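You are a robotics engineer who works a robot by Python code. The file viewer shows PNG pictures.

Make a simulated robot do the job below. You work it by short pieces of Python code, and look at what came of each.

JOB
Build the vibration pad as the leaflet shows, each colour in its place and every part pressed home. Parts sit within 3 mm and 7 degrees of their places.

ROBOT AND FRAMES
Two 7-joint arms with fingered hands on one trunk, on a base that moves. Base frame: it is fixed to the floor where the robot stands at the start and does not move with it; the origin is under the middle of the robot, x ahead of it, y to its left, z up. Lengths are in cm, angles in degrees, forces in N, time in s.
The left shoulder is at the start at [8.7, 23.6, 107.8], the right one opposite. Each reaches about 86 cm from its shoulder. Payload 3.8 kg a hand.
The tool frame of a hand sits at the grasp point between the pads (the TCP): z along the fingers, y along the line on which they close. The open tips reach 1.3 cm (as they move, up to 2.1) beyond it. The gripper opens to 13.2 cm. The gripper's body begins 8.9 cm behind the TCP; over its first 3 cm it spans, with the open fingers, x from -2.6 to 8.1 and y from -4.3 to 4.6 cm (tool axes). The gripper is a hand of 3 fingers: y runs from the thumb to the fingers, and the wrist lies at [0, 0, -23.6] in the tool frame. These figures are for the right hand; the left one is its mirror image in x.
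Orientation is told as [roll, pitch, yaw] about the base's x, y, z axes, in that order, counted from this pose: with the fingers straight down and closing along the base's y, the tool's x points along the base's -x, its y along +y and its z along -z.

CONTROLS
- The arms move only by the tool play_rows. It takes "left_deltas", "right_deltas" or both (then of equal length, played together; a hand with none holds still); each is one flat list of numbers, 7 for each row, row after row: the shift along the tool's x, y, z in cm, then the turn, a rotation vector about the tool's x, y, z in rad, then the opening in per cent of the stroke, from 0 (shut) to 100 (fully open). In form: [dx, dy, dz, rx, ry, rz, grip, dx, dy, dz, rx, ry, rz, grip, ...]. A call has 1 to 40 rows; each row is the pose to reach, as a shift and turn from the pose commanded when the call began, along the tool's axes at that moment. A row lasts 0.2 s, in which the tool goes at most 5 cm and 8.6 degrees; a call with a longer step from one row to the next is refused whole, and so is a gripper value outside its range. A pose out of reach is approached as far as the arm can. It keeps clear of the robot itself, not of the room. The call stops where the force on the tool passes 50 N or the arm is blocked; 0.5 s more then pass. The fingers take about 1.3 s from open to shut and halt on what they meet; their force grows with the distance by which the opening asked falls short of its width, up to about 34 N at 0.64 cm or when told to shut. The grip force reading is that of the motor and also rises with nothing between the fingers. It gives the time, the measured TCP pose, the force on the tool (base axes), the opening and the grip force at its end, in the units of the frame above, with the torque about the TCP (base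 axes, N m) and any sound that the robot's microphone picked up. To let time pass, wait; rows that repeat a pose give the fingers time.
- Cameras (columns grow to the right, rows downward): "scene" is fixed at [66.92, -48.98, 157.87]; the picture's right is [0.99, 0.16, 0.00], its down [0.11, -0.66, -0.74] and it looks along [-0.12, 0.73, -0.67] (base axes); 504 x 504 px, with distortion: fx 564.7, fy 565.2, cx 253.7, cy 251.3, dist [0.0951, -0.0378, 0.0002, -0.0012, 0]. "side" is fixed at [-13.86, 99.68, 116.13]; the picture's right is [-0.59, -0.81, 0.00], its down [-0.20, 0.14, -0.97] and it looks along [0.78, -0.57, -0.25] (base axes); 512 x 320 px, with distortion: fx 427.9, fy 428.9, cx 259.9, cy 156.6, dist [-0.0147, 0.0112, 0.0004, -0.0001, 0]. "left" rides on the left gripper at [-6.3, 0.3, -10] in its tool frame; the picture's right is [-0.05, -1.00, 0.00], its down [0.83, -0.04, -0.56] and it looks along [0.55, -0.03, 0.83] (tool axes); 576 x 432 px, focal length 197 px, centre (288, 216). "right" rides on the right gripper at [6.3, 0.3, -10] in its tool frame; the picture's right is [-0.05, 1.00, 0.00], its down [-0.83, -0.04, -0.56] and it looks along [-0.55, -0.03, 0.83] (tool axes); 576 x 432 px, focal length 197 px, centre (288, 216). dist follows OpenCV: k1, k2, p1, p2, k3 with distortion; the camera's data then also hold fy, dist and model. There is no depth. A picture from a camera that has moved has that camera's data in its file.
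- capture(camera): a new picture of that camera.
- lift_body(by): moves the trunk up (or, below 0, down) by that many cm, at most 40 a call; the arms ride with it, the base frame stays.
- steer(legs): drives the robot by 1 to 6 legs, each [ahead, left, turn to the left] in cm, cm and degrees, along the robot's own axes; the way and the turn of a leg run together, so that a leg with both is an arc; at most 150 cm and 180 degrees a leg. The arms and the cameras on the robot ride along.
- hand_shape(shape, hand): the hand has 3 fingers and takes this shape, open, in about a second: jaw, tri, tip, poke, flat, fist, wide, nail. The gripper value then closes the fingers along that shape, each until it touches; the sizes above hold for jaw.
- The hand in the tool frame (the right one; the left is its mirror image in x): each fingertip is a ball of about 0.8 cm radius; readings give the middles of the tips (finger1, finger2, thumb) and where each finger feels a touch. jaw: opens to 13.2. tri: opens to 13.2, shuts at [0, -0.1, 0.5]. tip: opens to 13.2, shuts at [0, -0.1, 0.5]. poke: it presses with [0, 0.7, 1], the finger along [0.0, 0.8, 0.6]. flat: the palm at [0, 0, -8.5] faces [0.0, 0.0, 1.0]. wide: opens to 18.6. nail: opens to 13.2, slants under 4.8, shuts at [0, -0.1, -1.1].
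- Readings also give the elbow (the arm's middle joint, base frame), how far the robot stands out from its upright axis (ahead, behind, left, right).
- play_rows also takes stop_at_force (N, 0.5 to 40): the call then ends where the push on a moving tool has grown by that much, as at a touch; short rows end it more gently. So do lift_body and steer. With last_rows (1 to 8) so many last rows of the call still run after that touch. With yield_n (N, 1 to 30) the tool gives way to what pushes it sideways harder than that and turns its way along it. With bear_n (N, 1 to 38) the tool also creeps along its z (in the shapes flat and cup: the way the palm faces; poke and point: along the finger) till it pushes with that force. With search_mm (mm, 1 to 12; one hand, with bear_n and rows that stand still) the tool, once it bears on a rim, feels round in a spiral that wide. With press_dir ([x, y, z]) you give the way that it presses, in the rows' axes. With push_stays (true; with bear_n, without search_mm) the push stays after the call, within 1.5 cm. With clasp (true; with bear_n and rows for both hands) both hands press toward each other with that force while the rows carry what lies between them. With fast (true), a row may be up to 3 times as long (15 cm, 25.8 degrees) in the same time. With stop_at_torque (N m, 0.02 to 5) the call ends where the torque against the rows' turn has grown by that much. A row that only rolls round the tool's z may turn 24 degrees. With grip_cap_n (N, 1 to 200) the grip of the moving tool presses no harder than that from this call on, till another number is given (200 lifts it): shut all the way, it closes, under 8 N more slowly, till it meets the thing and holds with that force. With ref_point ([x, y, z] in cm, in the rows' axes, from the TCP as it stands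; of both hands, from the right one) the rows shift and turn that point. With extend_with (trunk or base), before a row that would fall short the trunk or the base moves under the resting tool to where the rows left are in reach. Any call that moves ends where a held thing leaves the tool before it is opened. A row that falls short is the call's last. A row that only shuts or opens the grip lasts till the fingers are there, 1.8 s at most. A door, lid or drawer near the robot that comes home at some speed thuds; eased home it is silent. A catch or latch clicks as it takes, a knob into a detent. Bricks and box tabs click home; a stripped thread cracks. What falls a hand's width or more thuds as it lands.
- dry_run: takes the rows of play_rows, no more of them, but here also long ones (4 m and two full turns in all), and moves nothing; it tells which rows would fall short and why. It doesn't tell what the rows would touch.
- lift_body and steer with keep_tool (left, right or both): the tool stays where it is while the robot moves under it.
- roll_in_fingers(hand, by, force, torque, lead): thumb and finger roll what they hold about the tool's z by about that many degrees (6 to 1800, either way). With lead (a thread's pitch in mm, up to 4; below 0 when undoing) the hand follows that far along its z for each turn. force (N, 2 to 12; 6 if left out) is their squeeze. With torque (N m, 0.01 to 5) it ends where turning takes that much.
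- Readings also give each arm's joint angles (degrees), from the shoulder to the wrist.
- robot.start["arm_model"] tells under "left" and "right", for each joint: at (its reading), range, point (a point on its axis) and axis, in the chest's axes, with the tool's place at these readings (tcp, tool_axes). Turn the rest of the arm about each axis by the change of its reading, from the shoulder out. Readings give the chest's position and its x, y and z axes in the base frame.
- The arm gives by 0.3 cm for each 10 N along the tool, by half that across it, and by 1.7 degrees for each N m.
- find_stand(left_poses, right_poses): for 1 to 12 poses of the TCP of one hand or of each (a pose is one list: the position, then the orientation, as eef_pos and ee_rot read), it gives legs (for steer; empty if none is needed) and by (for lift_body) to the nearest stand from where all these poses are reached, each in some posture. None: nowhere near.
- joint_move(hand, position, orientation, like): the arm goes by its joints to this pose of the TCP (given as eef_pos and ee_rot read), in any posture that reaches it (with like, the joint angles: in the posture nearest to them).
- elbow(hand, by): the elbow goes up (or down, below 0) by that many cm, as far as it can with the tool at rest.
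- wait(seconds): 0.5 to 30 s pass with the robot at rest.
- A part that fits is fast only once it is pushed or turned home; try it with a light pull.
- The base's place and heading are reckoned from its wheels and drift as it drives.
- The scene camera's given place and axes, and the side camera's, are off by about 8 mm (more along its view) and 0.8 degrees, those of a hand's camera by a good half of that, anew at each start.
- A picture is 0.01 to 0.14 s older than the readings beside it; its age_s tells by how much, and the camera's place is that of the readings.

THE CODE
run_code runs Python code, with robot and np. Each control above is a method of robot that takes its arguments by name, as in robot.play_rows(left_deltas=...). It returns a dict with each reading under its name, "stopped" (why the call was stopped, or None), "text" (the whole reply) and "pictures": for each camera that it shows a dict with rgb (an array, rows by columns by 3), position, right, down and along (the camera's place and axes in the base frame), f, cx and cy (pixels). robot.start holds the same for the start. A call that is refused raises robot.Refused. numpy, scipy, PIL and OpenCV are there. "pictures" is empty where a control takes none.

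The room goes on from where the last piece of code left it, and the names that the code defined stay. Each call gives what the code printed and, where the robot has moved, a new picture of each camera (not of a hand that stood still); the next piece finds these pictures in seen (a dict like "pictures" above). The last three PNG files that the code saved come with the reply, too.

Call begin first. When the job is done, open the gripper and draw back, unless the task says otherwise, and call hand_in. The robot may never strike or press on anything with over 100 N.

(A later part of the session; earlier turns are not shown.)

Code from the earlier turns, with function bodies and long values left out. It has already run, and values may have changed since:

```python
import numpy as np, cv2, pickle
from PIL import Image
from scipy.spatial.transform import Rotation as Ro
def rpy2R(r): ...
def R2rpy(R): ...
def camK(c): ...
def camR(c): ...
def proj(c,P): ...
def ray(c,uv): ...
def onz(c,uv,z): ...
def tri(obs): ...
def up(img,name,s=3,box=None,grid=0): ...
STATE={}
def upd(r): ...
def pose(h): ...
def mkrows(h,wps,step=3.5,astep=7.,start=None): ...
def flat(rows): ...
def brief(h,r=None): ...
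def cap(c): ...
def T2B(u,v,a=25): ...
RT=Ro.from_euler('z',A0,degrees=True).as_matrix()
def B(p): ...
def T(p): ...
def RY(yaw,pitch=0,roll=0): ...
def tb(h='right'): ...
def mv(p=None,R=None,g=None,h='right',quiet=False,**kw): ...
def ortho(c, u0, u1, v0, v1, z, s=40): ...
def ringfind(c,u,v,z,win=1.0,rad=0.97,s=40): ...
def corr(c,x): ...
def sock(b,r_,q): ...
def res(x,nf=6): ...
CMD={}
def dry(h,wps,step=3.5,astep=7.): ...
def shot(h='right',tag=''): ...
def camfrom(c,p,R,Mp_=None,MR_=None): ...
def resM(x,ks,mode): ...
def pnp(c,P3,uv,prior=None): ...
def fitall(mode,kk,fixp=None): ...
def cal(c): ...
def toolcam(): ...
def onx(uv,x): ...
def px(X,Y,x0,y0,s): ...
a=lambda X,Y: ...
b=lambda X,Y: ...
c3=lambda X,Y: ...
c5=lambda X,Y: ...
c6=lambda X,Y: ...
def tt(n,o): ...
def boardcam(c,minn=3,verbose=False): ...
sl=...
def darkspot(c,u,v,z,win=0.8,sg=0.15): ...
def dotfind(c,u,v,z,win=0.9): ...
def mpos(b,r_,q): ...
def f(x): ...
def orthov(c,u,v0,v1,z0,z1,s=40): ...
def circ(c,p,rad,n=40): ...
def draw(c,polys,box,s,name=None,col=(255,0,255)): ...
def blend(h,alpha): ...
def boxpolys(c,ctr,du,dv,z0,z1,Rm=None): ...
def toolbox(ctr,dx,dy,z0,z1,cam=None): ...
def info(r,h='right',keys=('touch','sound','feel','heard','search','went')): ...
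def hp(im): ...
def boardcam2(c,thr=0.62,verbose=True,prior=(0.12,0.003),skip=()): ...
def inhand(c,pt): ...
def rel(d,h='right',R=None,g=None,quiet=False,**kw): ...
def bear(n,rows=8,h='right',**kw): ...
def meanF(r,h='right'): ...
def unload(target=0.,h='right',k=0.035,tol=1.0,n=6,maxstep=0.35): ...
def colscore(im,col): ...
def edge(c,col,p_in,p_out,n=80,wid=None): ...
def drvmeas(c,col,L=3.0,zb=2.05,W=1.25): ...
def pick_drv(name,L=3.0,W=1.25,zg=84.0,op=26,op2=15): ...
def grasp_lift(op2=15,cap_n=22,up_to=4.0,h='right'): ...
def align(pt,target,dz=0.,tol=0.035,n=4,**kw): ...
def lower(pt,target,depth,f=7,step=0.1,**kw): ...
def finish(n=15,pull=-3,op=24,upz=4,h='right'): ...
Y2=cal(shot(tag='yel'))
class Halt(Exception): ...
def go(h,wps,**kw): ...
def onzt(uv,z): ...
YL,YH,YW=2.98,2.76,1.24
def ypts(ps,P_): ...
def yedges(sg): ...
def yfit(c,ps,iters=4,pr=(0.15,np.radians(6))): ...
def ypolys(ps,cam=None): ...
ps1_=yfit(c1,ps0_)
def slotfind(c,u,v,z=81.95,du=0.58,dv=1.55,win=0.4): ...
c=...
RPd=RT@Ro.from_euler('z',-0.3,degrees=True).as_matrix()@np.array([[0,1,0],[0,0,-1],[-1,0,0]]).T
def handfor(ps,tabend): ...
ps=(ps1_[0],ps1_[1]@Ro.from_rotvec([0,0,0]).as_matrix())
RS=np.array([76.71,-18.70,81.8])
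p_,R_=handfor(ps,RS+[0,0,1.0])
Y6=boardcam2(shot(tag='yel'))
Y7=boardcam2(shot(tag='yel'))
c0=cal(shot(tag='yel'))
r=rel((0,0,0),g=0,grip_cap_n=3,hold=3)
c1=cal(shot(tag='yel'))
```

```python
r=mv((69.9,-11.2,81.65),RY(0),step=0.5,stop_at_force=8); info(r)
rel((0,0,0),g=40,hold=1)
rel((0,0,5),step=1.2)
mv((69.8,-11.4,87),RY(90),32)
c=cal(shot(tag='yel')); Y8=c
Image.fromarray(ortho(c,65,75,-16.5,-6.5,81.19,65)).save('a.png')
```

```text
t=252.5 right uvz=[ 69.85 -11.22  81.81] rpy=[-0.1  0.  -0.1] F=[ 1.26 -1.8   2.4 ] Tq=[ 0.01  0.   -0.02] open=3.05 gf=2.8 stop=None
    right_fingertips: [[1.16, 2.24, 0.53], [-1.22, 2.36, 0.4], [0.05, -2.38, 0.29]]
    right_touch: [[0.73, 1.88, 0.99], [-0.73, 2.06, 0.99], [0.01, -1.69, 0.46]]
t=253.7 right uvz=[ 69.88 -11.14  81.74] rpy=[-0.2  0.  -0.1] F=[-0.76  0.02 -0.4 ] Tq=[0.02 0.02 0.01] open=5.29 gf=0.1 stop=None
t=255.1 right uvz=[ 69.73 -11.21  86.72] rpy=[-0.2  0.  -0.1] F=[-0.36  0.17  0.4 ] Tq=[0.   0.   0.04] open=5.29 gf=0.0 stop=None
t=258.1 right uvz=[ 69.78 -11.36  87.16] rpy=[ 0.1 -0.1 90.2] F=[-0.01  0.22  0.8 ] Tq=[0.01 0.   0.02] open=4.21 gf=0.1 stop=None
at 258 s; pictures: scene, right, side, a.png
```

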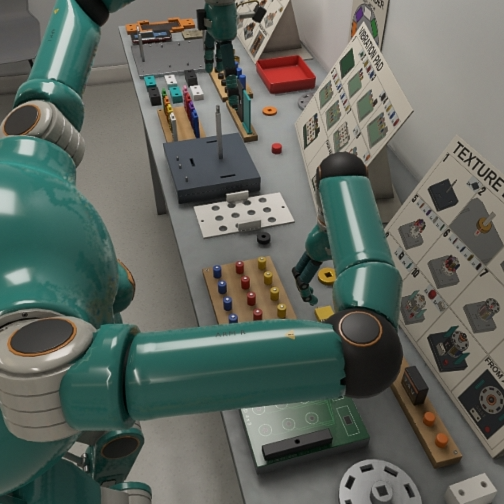

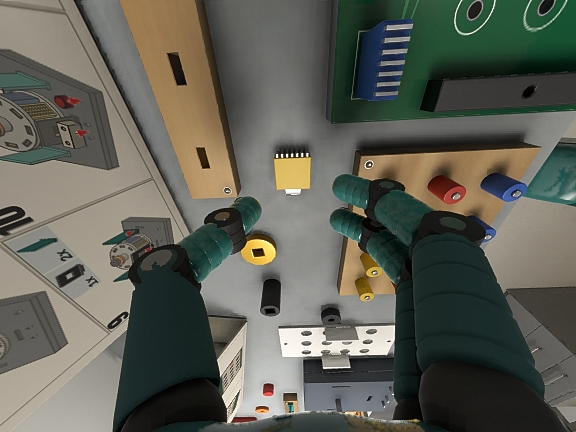

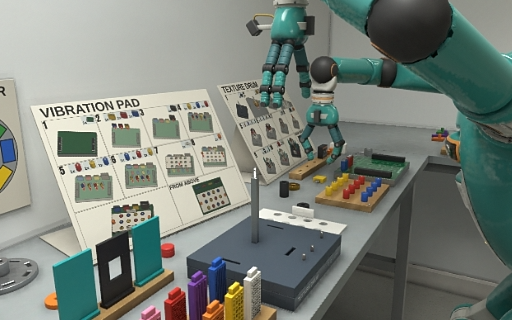

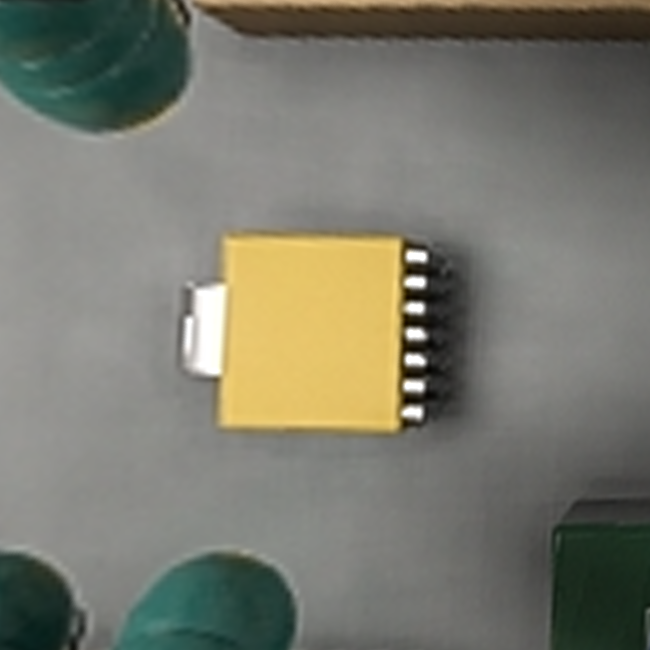

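```python
mv((69.88,-11.30,84),RY(89.2),30,step=1.2)
r=mv((69.88,-11.30,81.9),step=0.8,stop_at_force=3); assert not r['stopped']
r=rel((0,0,-0.4),step=0.2,hold=3); info(r)
c=cal(shot(tag='yel'))
psf=(np.array([0,0,0.27+YW/2]),np.array([[0,1,0],[-1,0,0],[0,0,1.]]).T)
print(np.linalg.det(psf[1]))
ps=yfit(c,psf,pr=(0.15,np.radians(1.5)))
draw(c,ypolys(ps),(240,150,360,260),7,'a.png');
```

```text
t=259.1 right uvz=[ 69.85 -11.37  84.06] rpy=[ 0.2 -0.1 89.4] F=[ 0.54 -0.25  0.3 ] Tq=[-0.01  0.   -0.01] open=3.98 gf=0.0 stop=None
t=260.4 right uvz=[ 69.81 -11.37  81.88] rpy=[ 0.1 -0.1 89.4] F=[ 0.05 -0.36  0.8 ] Tq=[ 0.01 -0.04  0.  ] open=4.02 gf=0.1 stop=None
t=261.7 right uvz=[ 69.85 -11.24  81.69] rpy=[ 0.2 -0.1 89.4] F=[ 0.8   0.29 -0.5 ] Tq=[ 0.01 -0.02  0.02] open=4.02 gf=0.1 stop=None
    right_mean force: [0.23, -0.01, 0.04]
    right_fingertips: [[1.22, 2.75, 0.47], [-1.18, 2.81, 0.47], [0.05, -2.91, 0.4]]
1.0
n 54 rms 0.09 centre [ 0.04 -0.01  0.93] tab dir [-1.   -0.01 -0.01] angle from tool z -90.3 long [-0.01  1.    0.  ]
at 262 s; pictures: scene, right, side, a.png
```

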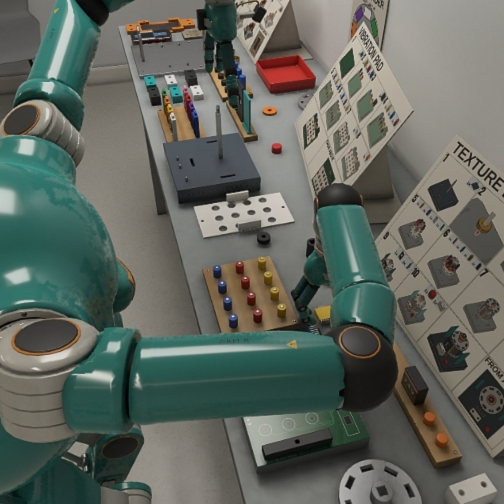

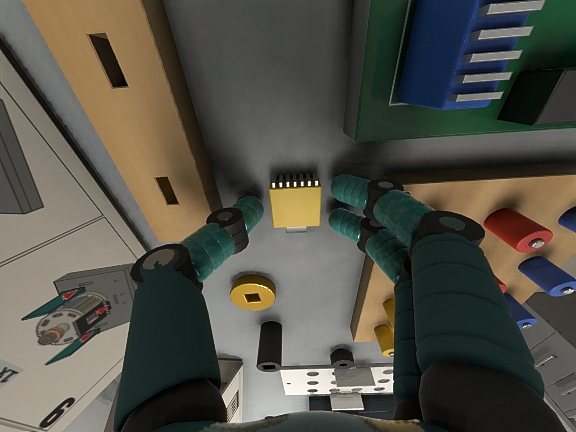

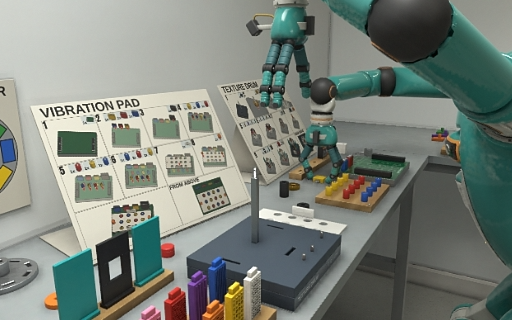

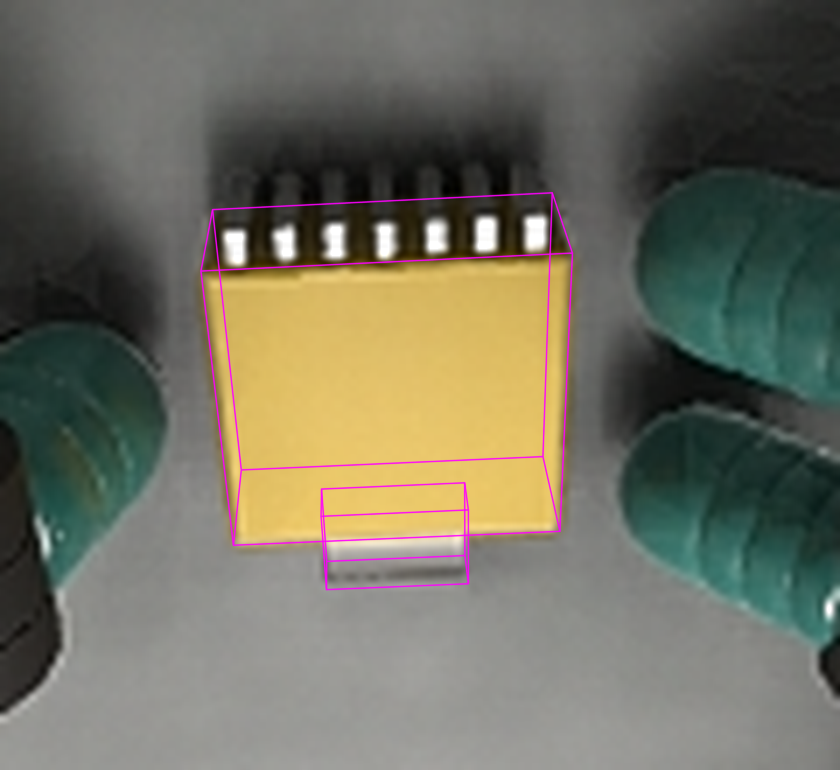

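```python
r=rel((0,-0.03,-0.27),hold=3); info(r)
if meanF(r)[2]<1.5: r=rel((0,0,-0.12),hold=3); info(r)
c=cal(shot(tag='yel')); ps=yfit(c,psf,pr=(0.15,np.radians(1.5)))
assert abs(ps[0][0])<0.08
r=rel((0,0,0),g=0,grip_cap_n=7,hold=2); info(r)
r=rel((0,0,0.9),step=0.3,hold=1); info(r)
c0=cal(shot(tag='yel')); ps=yfit(c0,psf,pr=(0.15,np.radians(3)))
r=upd(robot.wait(seconds=4)); tb(); info(r)
c1=cal(shot(tag='yel')); ps=yfit(c1,ps,pr=(0.15,np.radians(3)))
Image.fromarray(np.hstack([draw(c,ypolys(ps),(250,160,345,250),7) for c in (c0,c1)])).save('a.png')
```

```text
t=262.6 right uvz=[ 69.87 -11.24  81.39] rpy=[ 0.2 -0.2 89.4] F=[-0.54  0.25  3.8 ] Tq=[-0.02  0.08 -0.01] open=4.07 gf=0.1 stop=None
    right_mean force: [-0.09, -0.57, 4.12]
    right_fingertips: [[1.22, 2.75, 0.47], [-1.18, 2.81, 0.47], [0.05, -2.91, 0.4]]
    right_touch: [[1.25, 2.86, 1.39], [-1.12, 2.85, 1.39], [0.16, -3.15, 1.38]]
n 54 rms 0.09 centre [ 0.05 -0.01  0.82] tab dir [-1.   -0.01 -0.01] angle from tool z -90.3 long [-0.01  1.    0.  ]
t=263.7 right uvz=[ 69.87 -11.21  81.4 ] rpy=[-0.1 -0.1 89.4] F=[-0.84 -0.38  2.7 ] Tq=[-0.    0.07  0.05] open=2.8 gf=6.7 stop=None
    right_mean force: [0.21, -0.24, 4.04]
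    right_fingertips: [[1.22, 2.05, 0.55], [-1.19, 2.14, 0.5], [0.07, -2.31, 0.39]]
    right_touch: [[1.22, 1.76, 1.03], [-1.08, 1.8, 0.95], [-0.06, -1.67, 0.57]]
t=264.9 right uvz=[ 69.95 -11.3   82.02] rpy=[ 0.1  0.1 89.3] F=[ 0.43  0.46 -0.2 ] Tq=[ 0.04  0.01 -0.01] open=2.61 gf=7.4 stop=None
    right_fingertips: [[1.19, 2.22, 0.43], [-1.07, 2.25, 0.46], [0.03, -2.03, 0.33]]
    right_touch: [[1.16, 1.58, 0.49], [-1.12, 1.56, 0.5], [-0.01, -1.5, 0.42]]
n 45 rms 0.21 centre [0.09 0.07 0.82] tab dir [-1.   -0.01 -0.  ] angle from tool z -90.0 long [-0.01  1.    0.  ]
t=268.9 right uvz=[ 69.96 -11.32  82.  ] rpy=[ 0.   0.1 89.3] F=[-0.48 -0.33 -0.3 ] Tq=[ 0.03 -0.01  0.01] open=2.69 gf=7.1 stop=None
    right_mean force: [-0.09, -0.11, -0.06]
    right_fingertips: [[1.19, 2.15, 0.46], [-1.22, 2.12, 0.5], [-0.02, -2.25, 0.42]]
    right_touch: [[1.22, 1.45, 0.45], [-1.11, 1.53, 0.49], [0.01, -1.52, 0.38]]
n 45 rms 0.18 centre [0.1  0.03 0.78] tab dir [-1.   -0.01  0.  ] angle from tool z -90.0 long [-0.01  1.   -0.01]
at 269 s; pictures: scene, right, side, a.png
```

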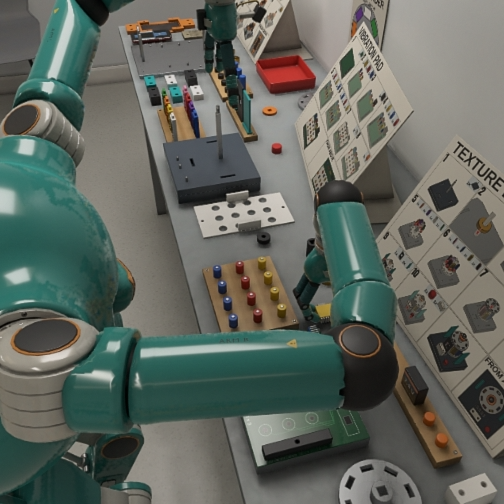

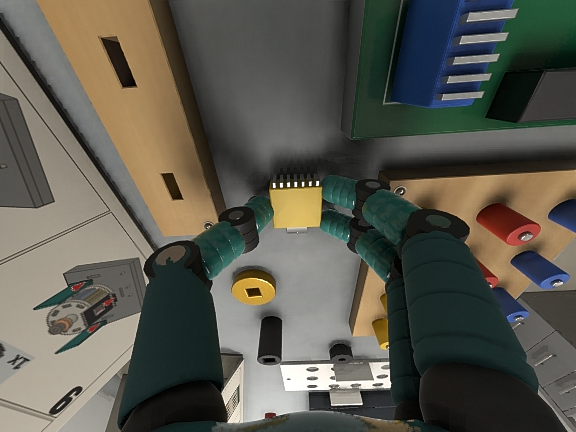

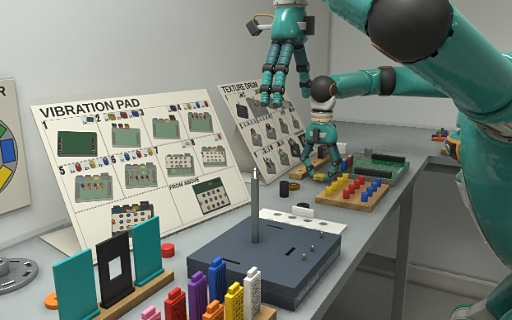

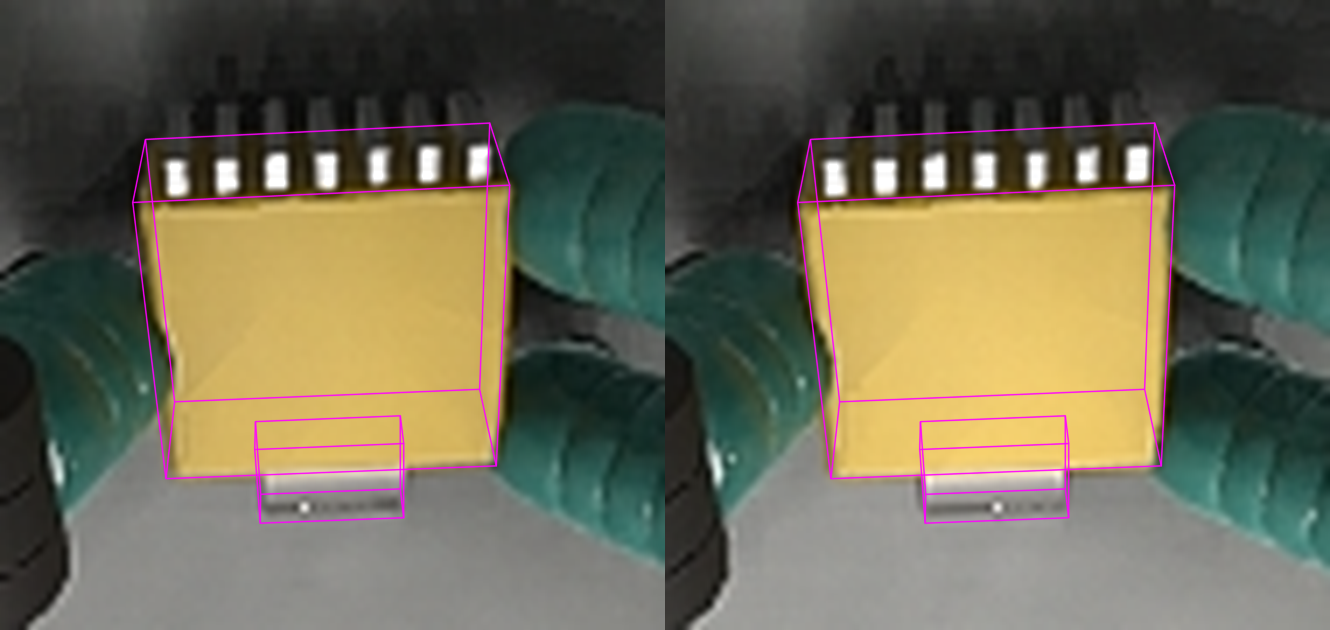

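```python
r=rel((0,0,-0.72),step=0.25,hold=3); info(r)
r=rel((0,0,0),g=28,hold=1)
c=cal(shot(tag='yel')); ps=yfit(c,psf,pr=(0.15,np.radians(1.5)))
rel((0,0,0.25),hold=1)
for i in range(3):
    rel((0,-(ps[0][0]+0.02),0),hold=2,quiet=True)
    c=cal(shot(tag='yel')); ps=yfit(c,psf,pr=(0.15,np.radians(1.5)))
    if abs(ps[0][0]+0.02)<0.03: break
r=rel((0,0,-0.22),hold=3); info(r)
c=cal(shot(tag='yel')); ps=yfit(c,psf,pr=(0.15,np.radians(1.5)))
```

```text
t=270.2 right uvz=[ 69.87 -11.34  81.4 ] rpy=[ 0.   0.1 89.3] F=[-0.04 -0.09  0.8 ] Tq=[-0.01  0.    0.02] open=2.69 gf=6.6 stop=None
    right_mean force: [0.27, -0.15, 0.87]
    right_fingertips: [[1.19, 2.15, 0.46], [-1.22, 2.12, 0.5], [-0.02, -2.25, 0.42]]
    right_touch: [[1.15, 1.53, 0.4], [-1.13, 1.41, 0.5], [-0.01, -1.57, 0.53]]
t=271.4 right uvz=[ 69.87 -11.34  81.4 ] rpy=[ 0.   0.1 89.3] F=[-0.24  0.66  0.8 ] Tq=[ 0.02  0.01 -0.02] open=3.63 gf=0.2 stop=None
n 54 rms 0.12 centre [0.08 0.07 0.83] tab dir [-1.   -0.01 -0.  ] angle from tool z -90.2 long [-0.01  1.   -0.01]
t=272.0 right uvz=[ 69.85 -11.33  81.58] rpy=[ 0.1  0.1 89.3] F=[ 0.28 -0.57 -0.1 ] Tq=[0.03 0.01 0.01] open=3.63 gf=0.0 stop=None
n 54 rms 0.13 centre [-0.01  0.04  1.04] tab dir [-1.   -0.01  0.  ] angle from tool z -90.0 long [-0.01  1.   -0.01]
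t=273.6 right uvz=[ 69.88 -11.38  81.53] rpy=[ 0.1  0.1 89.3] F=[-0.34 -0.5   0.4 ] Tq=[ 0.01  0.03 -0.02] open=3.68 gf=0.0 stop=None
    right_mean force: [0.36, -0.03, 0.06]
    right_fingertips: [[1.24, 2.68, 0.52], [-1.21, 2.57, 0.49], [0.06, -2.68, 0.38]]
n 54 rms 0.11 centre [-0.02  0.04  0.84] tab dir [-1.   -0.01 -0.01] angle from tool z -90.3 long [-0.01  1.   -0.01]
at 274 s; pictures: scene, right, side
```

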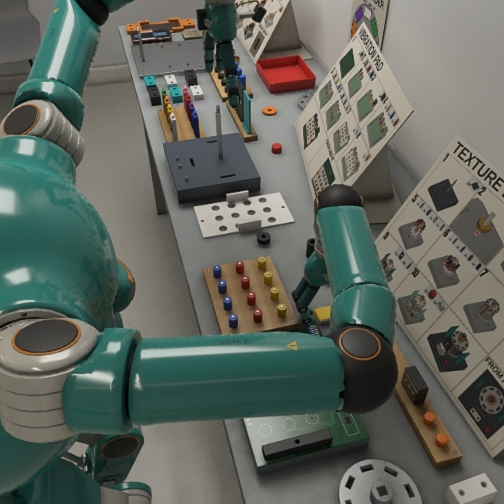

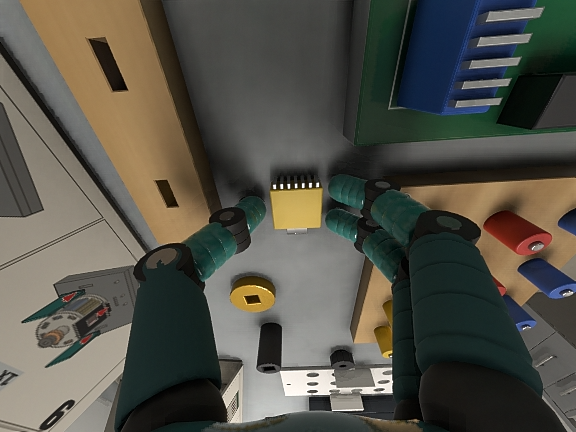

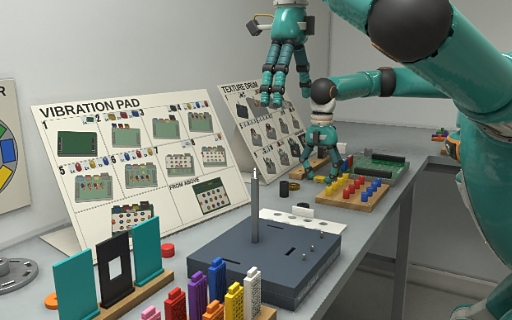

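```python
r=rel((0,0,0),g=0,grip_cap_n=7,hold=2); info(r)
r=rel((0,0,0.8),step=0.3,hold=1); info(r)
c0=cal(shot(tag='yel')); ps=yfit(c0,psf,pr=(0.15,np.radians(3)))
r=upd(robot.wait(seconds=4)); tb(); info(r)
c1=cal(shot(tag='yel')); ps=yfit(c1,ps,pr=(0.15,np.radians(3)))
Image.fromarray(np.hstack([draw(c,ypolys(ps),(250,160,345,250),7) for c in (c0,c1)])).save('a.png')
r=dry('right',[(B((69.9,-11.3,87.5)),None,None),(B((58,-22,87)),RY(0),None),(B((56,-24,86.5)),RY(-90),None),(B((56,-22,86.5)),RY(-90,75),None),(B((56,-19,84.6)),None,None)],step=8,astep=20)
```

```text
t=275.0 right uvz=[ 69.88 -11.38  81.51] rpy=[ 0.1  0.1 89.3] F=[-0.77  0.47 -0.2 ] Tq=[0.   0.01 0.01] open=2.74 gf=7.1 stop=None
    right_mean force: [-0.07, -0.17, 0.37]
    right_fingertips: [[1.19, 2.14, 0.59], [-1.2, 2.08, 0.5], [-0.03, -2.28, 0.33]]
    right_touch: [[1.21, 1.47, 0.5], [-1.04, 1.5, 0.52], [0.03, -1.49, 0.39]]
t=275.9 right uvz=[ 69.82 -11.37  82.31] rpy=[ 0.   0.  89.3] F=[ 0.18 -0.08 -1.  ] Tq=[ 0.01 -0.04  0.01] open=2.74 gf=7.0 stop=None
    right_fingertips: [[1.19, 2.14, 0.59], [-1.2, 2.08, 0.5], [-0.03, -2.28, 0.33]]
    right_touch: [[1.33, 1.48, 0.48], [-1.12, 1.51, 0.46], [-0.03, -1.49, 0.41]]
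n 45 rms 0.12 centre [0.01 0.04 0.77] tab dir [-1. -0. -0.] angle from tool z -90.0 long [-0.  1.  0.]
t=279.9 right uvz=[ 69.83 -11.39  82.29] rpy=[ 0.   0.1 89.3] F=[ 0.56 -0.7   0.4 ] Tq=[ 0.01 -0.   -0.01] open=2.74 gf=7.2 stop=None
    right_mean force: [-0.28, -0.14, -0.21]
    right_fingertips: [[1.19, 2.14, 0.59], [-1.2, 2.08, 0.5], [-0.03, -2.28, 0.33]]
    right_touch: [[1.27, 1.37, 0.48], [-1.1, 1.52, 0.55], [0.01, -1.51, 0.4]]
n 45 rms 0.13 centre [0.01 0.04 0.77] tab dir [-1.   -0.01  0.  ] angle from tool z -89.9 long [-0.01  1.    0.01]
every row is in reach
right fingertips at the last pose, as now bent (base frame): [[60.3, 8.1, 85.6], [60.6, 7.5, 83.3], [56.6, 5.9, 84.5]]
at 280 s; pictures: scene, right, side, a.png
```

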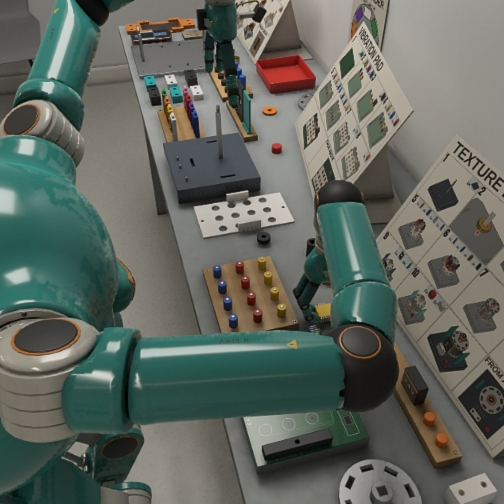

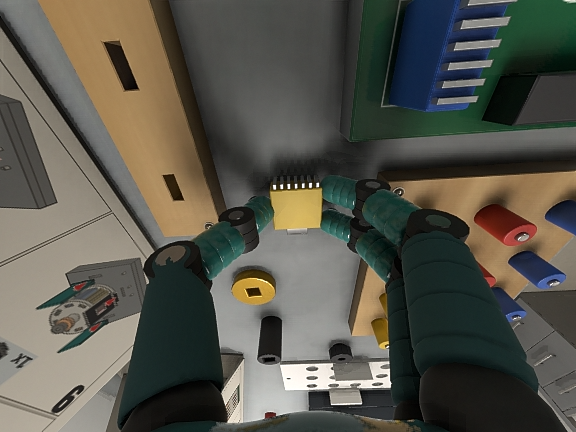

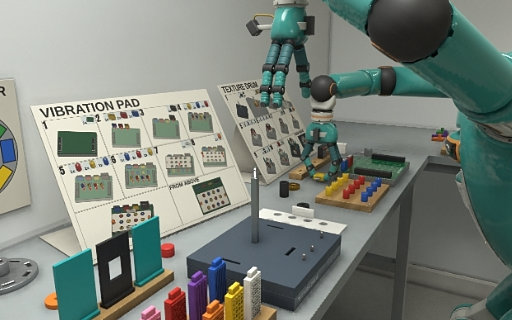

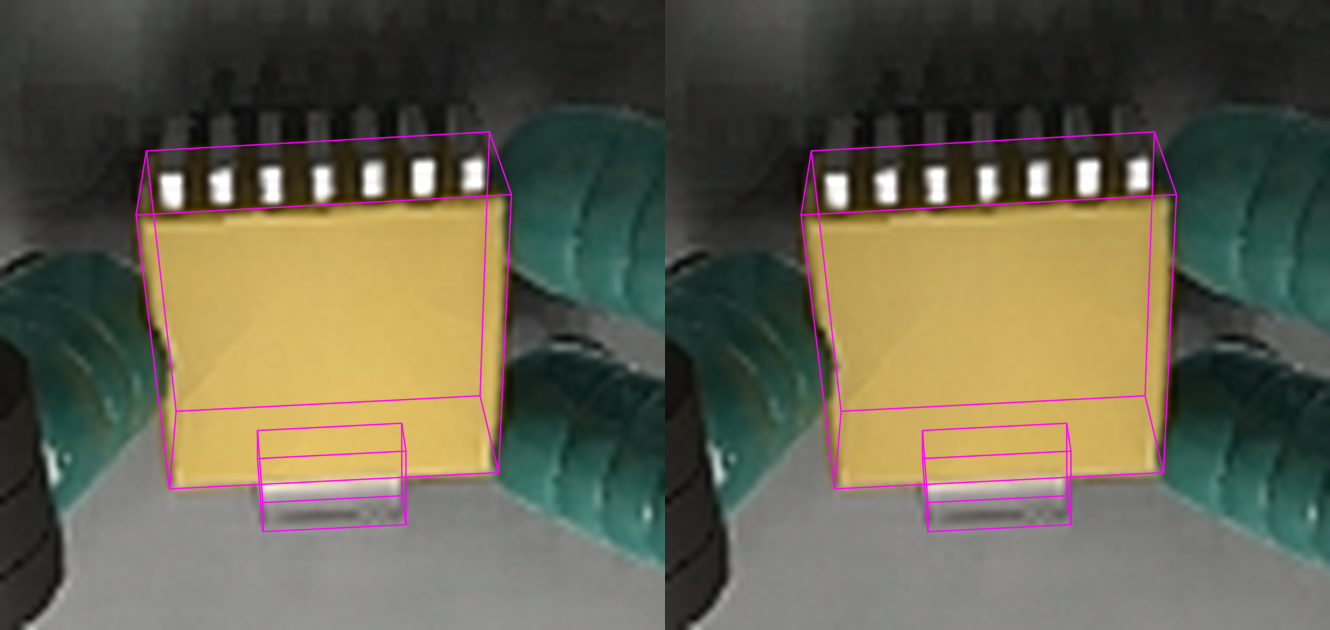

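```python
def chk(ps,pr=(0.12,np.radians(3))):
    c=boardcam2(shot(tag='yel'),verbose=False); p2=yfit(c,ps,pr=pr); print('    open',STATE['right_opening'],STATE.get('right_touch')); return c,p2
mv((69.9,-11.3,87.6),step=1.5)
mv((58,-24,87.6),RY(45),step=1.6,astep=5)
mv((57,-24,85.2),RY(20),step=1.2,astep=5)
c,ps=chk(ps)
mv((56,-24,85.2),RY(-90),astep=6)
c,ps=chk(ps)
mv((56,-22,86.2),RY(-90,40),astep=4)
c,ps=chk(ps); print(STATE['right_joint angles'],T(STATE['right_elbow']))
mv((56,-21,86.2),RY(-90,74),astep=4)
c,ps=chk(ps); print(STATE['right_joint angles'],T(STATE['right_elbow']))
draw(c,ypolys(ps),(220,130,380,280),6,'a.png');
```

```text
t=281.1 right uvz=[ 69.89 -11.21  87.69] rpy=[ 0.   0.  89.3] F=[-0.01  0.45 -0.2 ] Tq=[ 0.01 -0.02  0.01] open=2.74 gf=7.1 stop=None
t=283.7 right uvz=[ 57.89 -23.97  87.49] rpy=[-0.  -0.1 44.8] F=[-0.22 -0.01 -0.1 ] Tq=[ 0.    0.   -0.06] open=2.74 gf=7.0 stop=None
t=285.2 right uvz=[ 56.92 -24.02  85.21] rpy=[ 0.   0.  19.7] F=[ 0.23 -0.22 -1.2 ] Tq=[ 0.03 -0.01  0.  ] open=2.74 gf=6.9 stop=None
n 43 rms 0.22 centre [-0.03  0.03  0.83] tab dir [-1.   -0.   -0.02] angle from tool z -91.2 long [-0.  1.  0.]
    open 2.74 [[1.31, 1.5, 0.56], [-0.99, 1.54, 0.47], [-0.04, -1.46, 0.36]]
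t=289.3 right uvz=[ 56.05 -23.84  85.1 ] rpy=[ -0.1  -0.  -89.7] F=[-0.54  0.03  0.6 ] Tq=[ 0.01 -0.02  0.01] open=2.74 gf=6.6 stop=None
n 34 rms 0.14 centre [0.01 0.03 0.79] tab dir [-1.   -0.   -0.02] angle from tool z -91.4 long [-0.  1. -0.]
    open 2.74 [[1.17, 1.42, 0.54], [-1.13, 1.46, 0.44], [-0.03, -1.47, 0.41]]
t=291.9 right uvz=[ 56.07 -22.05  86.32] rpy=[  0.3  39.9 -89.8] F=[-0.63  0.07  0.9 ] Tq=[0.01 0.   0.04] open=2.74 gf=6.8 stop=None
n 35 rms 0.25 centre [-0.04  0.03  0.87] tab dir [-1.   -0.   -0.06] angle from tool z -93.4 long [-0.  1. -0.]
    open 2.74 [[1.21, 1.54, 0.57], [-1.1, 1.48, 0.46], [-0.02, -1.49, 0.36]]
[86.3, 95.9, -64.5, 137.5, 113.1, -42.9, 52.3] [ 40.85 -61.78 110.91]
t=294.1 right uvz=[ 56.04 -21.    86.16] rpy=[ -0.   73.9 -90.1] F=[ 0.36  0.05 -0.4 ] Tq=[ 0.01 -0.02  0.  ] open=2.74 gf=6.8 stop=None
n 35 rms 0.45 centre [-0.06  0.06  0.96] tab dir [-1.    0.01 -0.06] angle from tool z -93.2 long [ 0.02  1.   -0.03]
    open 2.74 [[1.22, 1.52, 0.55], [-1.1, 1.49, 0.42], [0.03, -1.48, 0.31]]
[44.6, 90.0, -41.8, 126.0, 162.8, -36.1, -12.1] [ 36.97 -63.69 103.75]
at 294 s; pictures: scene, right, side, a.png
```

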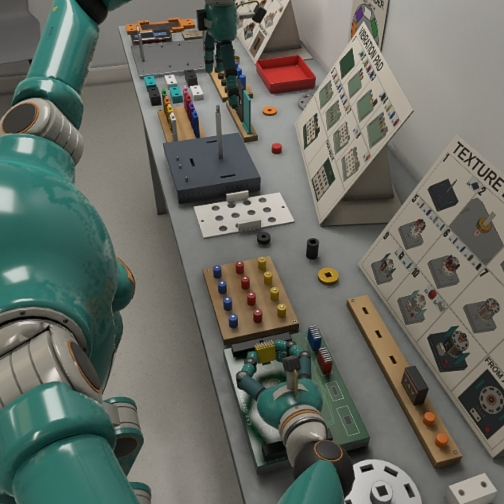

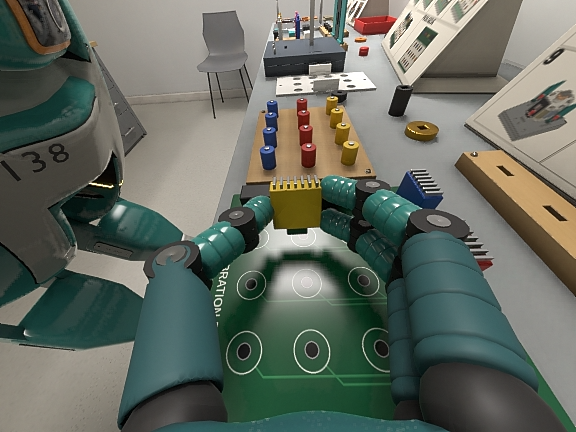

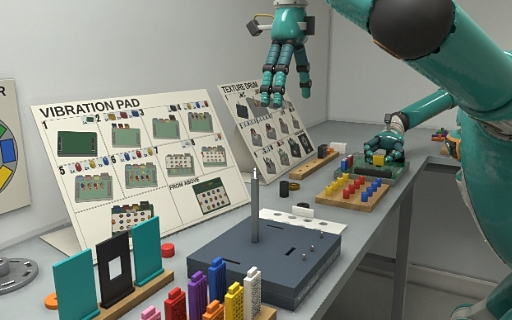

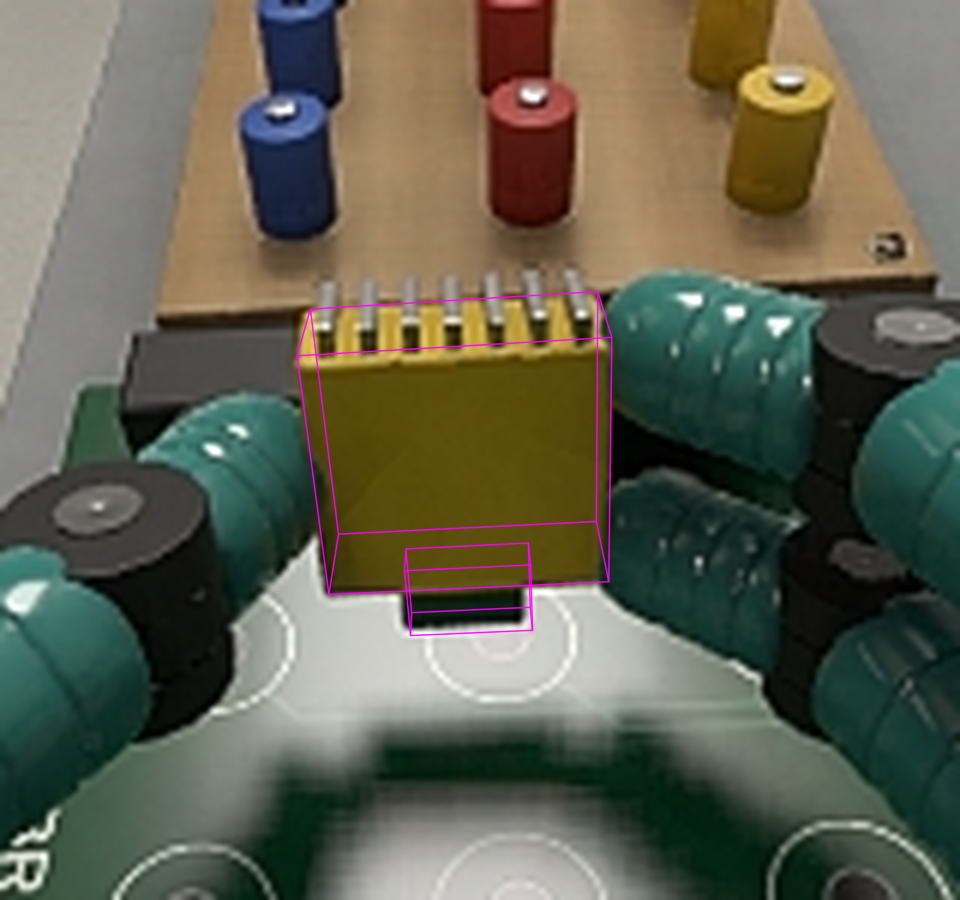

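```python
mv((56,-18.85,85.4),step=0.8,stop_at_force=3)
c=boardcam2(shot(tag='yel')); p=T(c['tp'])
r=rel(np.array([56,-18.7,85.05])-p,step=0.1,stop_at_force=2); info(r)
c=boardcam2(shot(tag='yel')); p=T(c['tp'])
r=rel((0,0,-0.35),step=0.05,stop_at_force=1.8); info(r)
c=boardcam2(shot(tag='yel')); p=T(c['tp'])
ps=(np.array([0.01,0.04,0.78]),psf[1])
print('tab corner',inhand(c,[-2.25,0,1.0]),'back at rail height',inhand(c,[-0.6,0,1.4]))
draw(c,ypolys(ps)+boxpolys(c,(56.5,-16.5),10.1,1.62,82.42,83.87),(200,130,400,280),5,'a.png');
```

```text
t=295.4 right uvz=[ 55.93 -18.79  85.36] rpy=[ -0.   73.9 -90.1] F=[-0.02 -0.76 -0.9 ] Tq=[0.02 0.01 0.02] open=2.74 gf=7.6 stop=None
patches [1, 4, 5, 8, 9, 16] rms 0.05 tcp(vis) [ 55.94 -18.79  85.43] rpy [  0.05  73.88 -89.9 ] vis-read [ 0.   -0.05  0.11]
t=296.7 right uvz=[ 56.04 -18.71  85.  ] rpy=[ -0.   73.9 -90.2] F=[ 0.31 -0.04  0.  ] Tq=[-0.01 -0.02  0.04] open=2.74 gf=7.2 stop=None
    right_fingertips: [[1.19, 2.14, 0.59], [-1.2, 2.08, 0.5], [-0.03, -2.28, 0.33]]
    right_touch: [[1.12, 1.47, 0.45], [-1.11, 1.55, 0.49], [-0.09, -1.57, 0.36]]
patches [1, 4, 5, 9] rms 0.07 tcp(vis) [ 56.   -18.71  85.04] rpy [ -0.01  73.9  -90.01] vis-read [-0.03  0.08  0.1 ]
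t=298.5 right uvz=[ 56.16 -18.79  84.63] rpy=[  0.1  73.9 -90. ] F=[0.8  0.07 1.8 ] Tq=[ 0.   -0.01  0.02] open=2.74 gf=7.1 stop=stopped in row 7 (right hand): the force on the tool changed by as much as was asked; the commanded pose now lies on the row's line, as far along as the tool got
    right_fingertips: [[1.19, 2.14, 0.59], [-1.2, 2.08, 0.5], [-0.03, -2.28, 0.33]]
    right_touch: [[1.17, 1.55, 0.56], [-1.12, 1.46, 0.5], [0.02, -1.47, 0.4]]
    stopped in row 7 (right hand): the force on the tool changed by as much as was asked; the commanded pose now lies on the row's line, as far along as the tool got
patches [1, 4, 5, 9] rms 0.07 tcp(vis) [ 56.06 -18.72  84.87] rpy [ -0.08  73.91 -90.06] vis-read [-0.08  0.07  0.16]
tab corner [ 56.05 -18.38  82.44] back at rail height [ 56.05 -17.54  83.91]
at 299 s; pictures: scene, right, side, a.png
```

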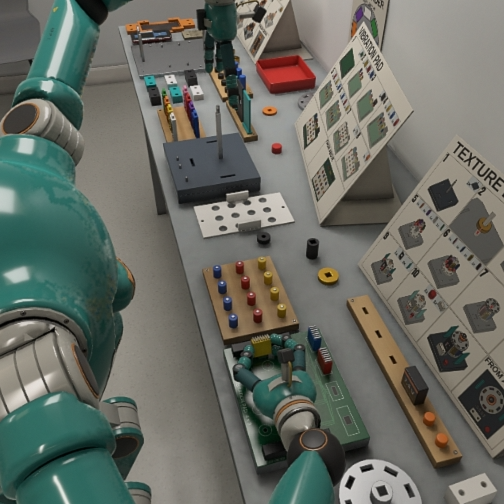

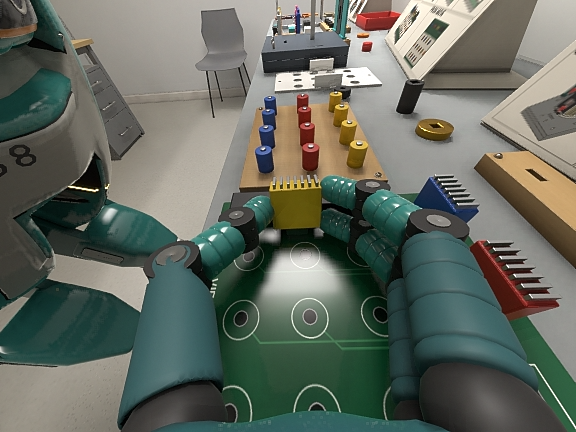

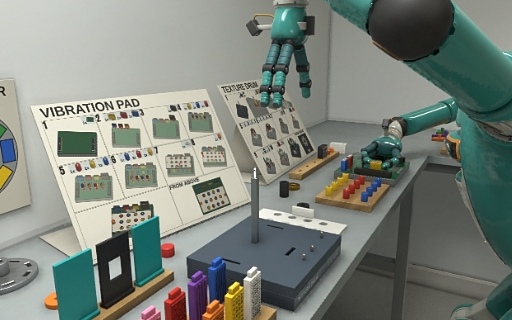

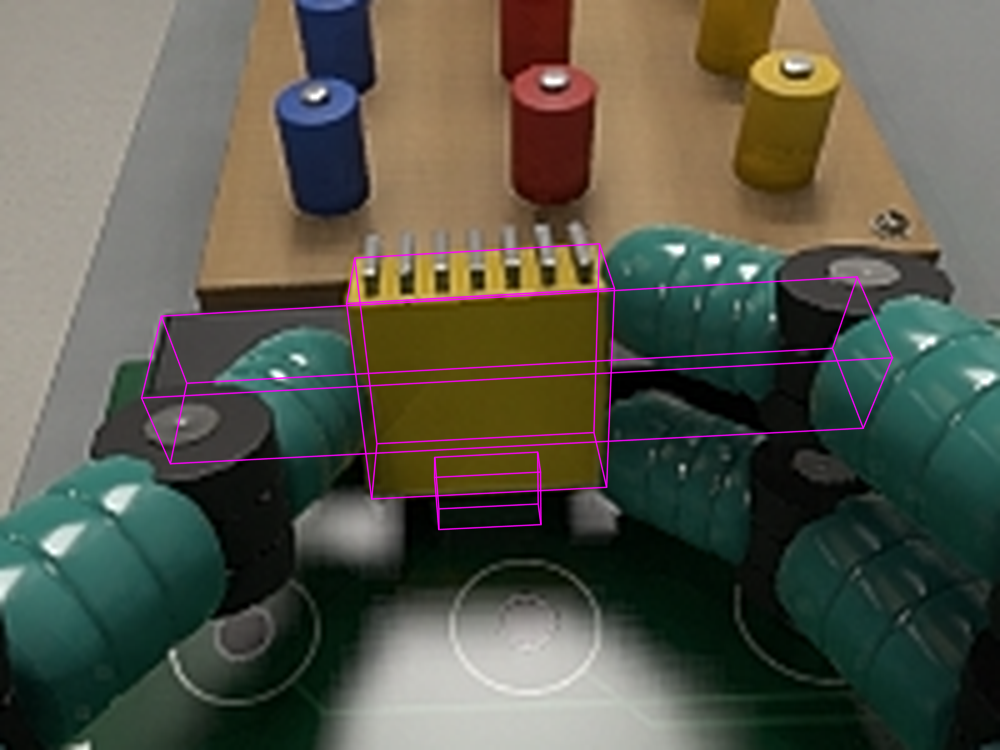

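```python
r=rel((0,0.19,0.04),step=0.05,hold=2); info(r)
c=boardcam2(shot(tag='yel'))
print('tab corner',inhand(c,[-2.25,0,1.0]),'back at rail height',inhand(c,[-0.6,0,1.4]))
```

```text
t=299.8 right uvz=[ 56.1  -18.66  84.75] rpy=[  0.1  73.8 -89.8] F=[ 0.5  -0.12  1.8 ] Tq=[-0.02  0.02 -0.01] open=2.74 gf=6.6 stop=None
    right_mean force: [0.12, -0.27, 0.7]
    right_fingertips: [[1.19, 2.14, 0.59], [-1.2, 2.08, 0.5], [-0.03, -2.28, 0.33]]
    right_touch: [[1.19, 1.52, 0.46], [-1.12, 1.48, 0.53], [0.03, -1.51, 0.41]]
patches [1, 4, 5, 9] rms 0.05 tcp(vis) [ 56.02 -18.54  84.89] rpy [  0.1   73.87 -89.88] vis-read [-0.06  0.09  0.07]
tab corner [ 56.02 -18.2   82.45] back at rail height [ 56.02 -17.36  83.92]
at 300 s; pictures: scene, side
```

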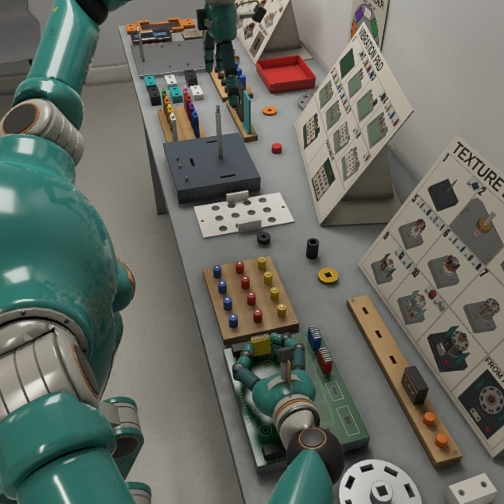

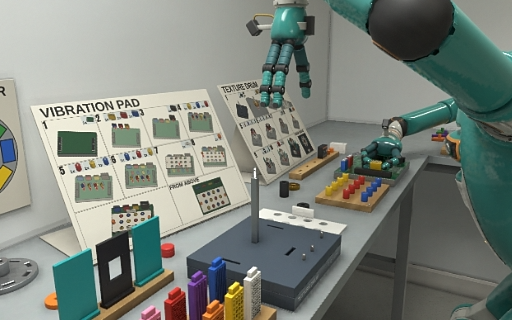

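```python
r=rel((0,0,0),g=28,hold=2); info(r)
c0=boardcam2(shot(tag='yel'))
r=upd(robot.wait(seconds=2))
c1=boardcam2(shot(tag='yel'))
Image.fromarray(np.hstack([draw(c,ypolys(ps),(240,150,360,260),5.5) for c in (c0,c1)])).save('a.png')
```

```text
t=301.2 right uvz=[ 56.1  -18.66  84.75] rpy=[  0.   73.9 -90. ] F=[-0.04 -0.31  0.  ] Tq=[ 0.01 -0.   -0.01] open=3.6 gf=0.1 stop=None
    right_mean force: [0.13, -0.25, 0.19]
    right_fingertips: [[1.18, 2.6, 0.47], [-1.17, 2.55, 0.47], [0.03, -2.69, 0.38]]
patches [1, 4, 5, 8, 9, 16] rms 0.05 tcp(vis) [ 56.02 -18.54  84.89] rpy [  0.11  73.91 -89.86] vis-read [-0.06  0.09  0.08]
patches [1, 4, 5, 8, 9, 16] rms 0.05 tcp(vis) [ 56.02 -18.54  84.89] rpy [  0.12  73.91 -89.84] vis-read [-0.06  0.09  0.07]
at 303 s; pictures: scene, right, side, a.png
```

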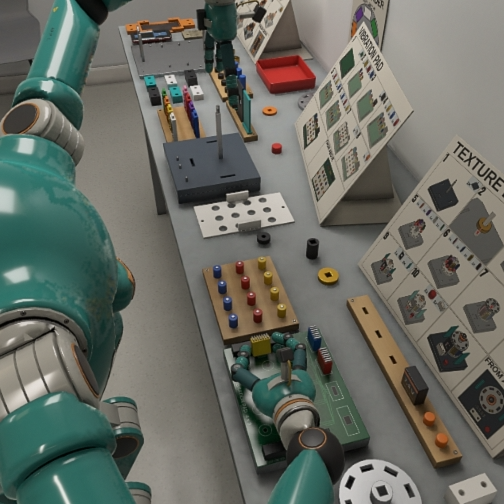

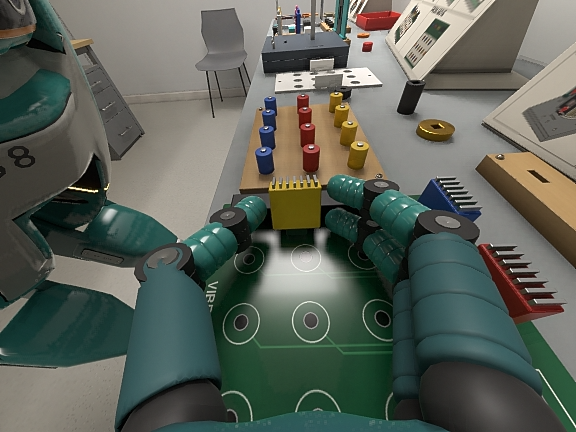

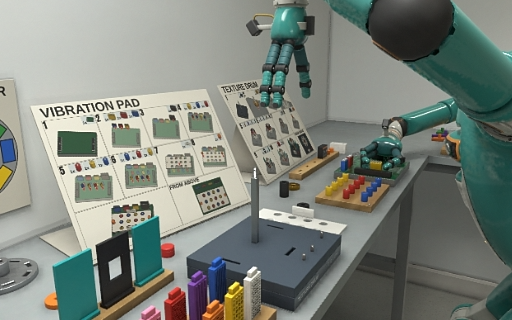

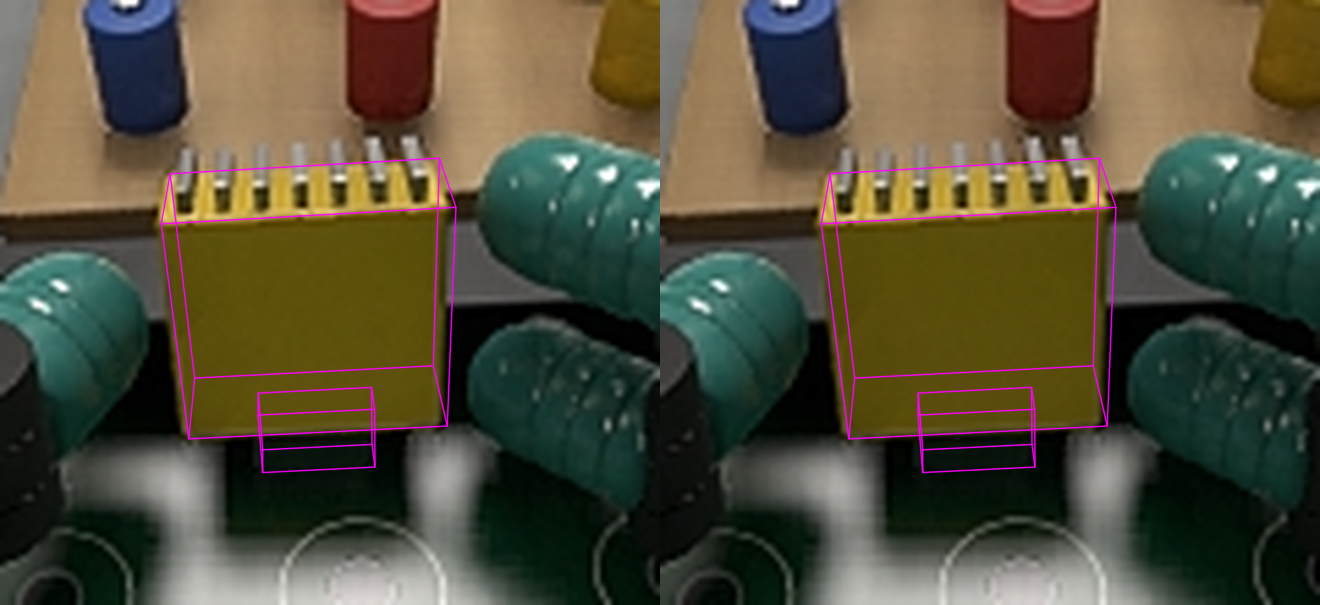

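```python
rel((0,0,0),g=34,quiet=True)
rel((0,-4,1.2),step=1)
mv((56,-23,89),RY(-90,30),astep=5)
mv((56,-20,90),RY(-45,0),astep=6)
RG=RY(0,0,-13); zg=RT.T@RG[:,2]
GP=np.array([56.04,-17.43,85.92]); bdir=np.array([0,-np.sin(np.radians(16.5)),-np.cos(np.radians(16.5))])
mv(GP-3.2*bdir,RG,15)
c=boardcam2(shot(tag='yel'))
PW=(B([56.04,-17.77,84.67]),RT@np.array([[1,0,0],bdir,np.cross([1,0,0],bdir)]).T)
def w2t(c,PW): return (c['tR'].T@(PW[0]-c['tp']),c['tR'].T@PW[1])
draw(c,ypolys(w2t(c,PW)),(240,130,360,250),8,'a.png');
```

```text
t=305.3 right uvz=[ 56.04 -22.44  86.04] rpy=[ -0.2  73.7 -90. ] F=[ 0.08  0.18 -0.4 ] Tq=[ 0.01 -0.    0.04] open=4.49 gf=0.0 stop=None
t=307.5 right uvz=[ 55.86 -22.98  89.23] rpy=[  0.1  30.  -90. ] F=[0.31 0.19 0.2 ] Tq=[-0.01  0.    0.02] open=4.49 gf=0.1 stop=None
t=309.8 right uvz=[ 56.   -19.97  90.14] rpy=[  0.   -0.1 -45.2] F=[0.18 0.14 0.1 ] Tq=[-0.04 -0.03  0.  ] open=4.49 gf=0.1 stop=None
t=311.6 right uvz=[ 56.09 -16.59  88.98] rpy=[-12.8   0.2   0.3] F=[-1.11 -0.48 -0.6 ] Tq=[-0.02 -0.04  0.02] open=1.86 gf=0.1 stop=None
patches [2, 3, 4, 5, 6, 7, 8, 9, 10, 11, 16, 17, 18, 19, 22, 23] rms 0.05 tcp(vis) [ 56.   -16.53  89.11] rpy [-12.73   0.22   0.5 ] vis-read [-0.08  0.02  0.05]
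at 312 s; pictures: scene, right, side, a.png
```

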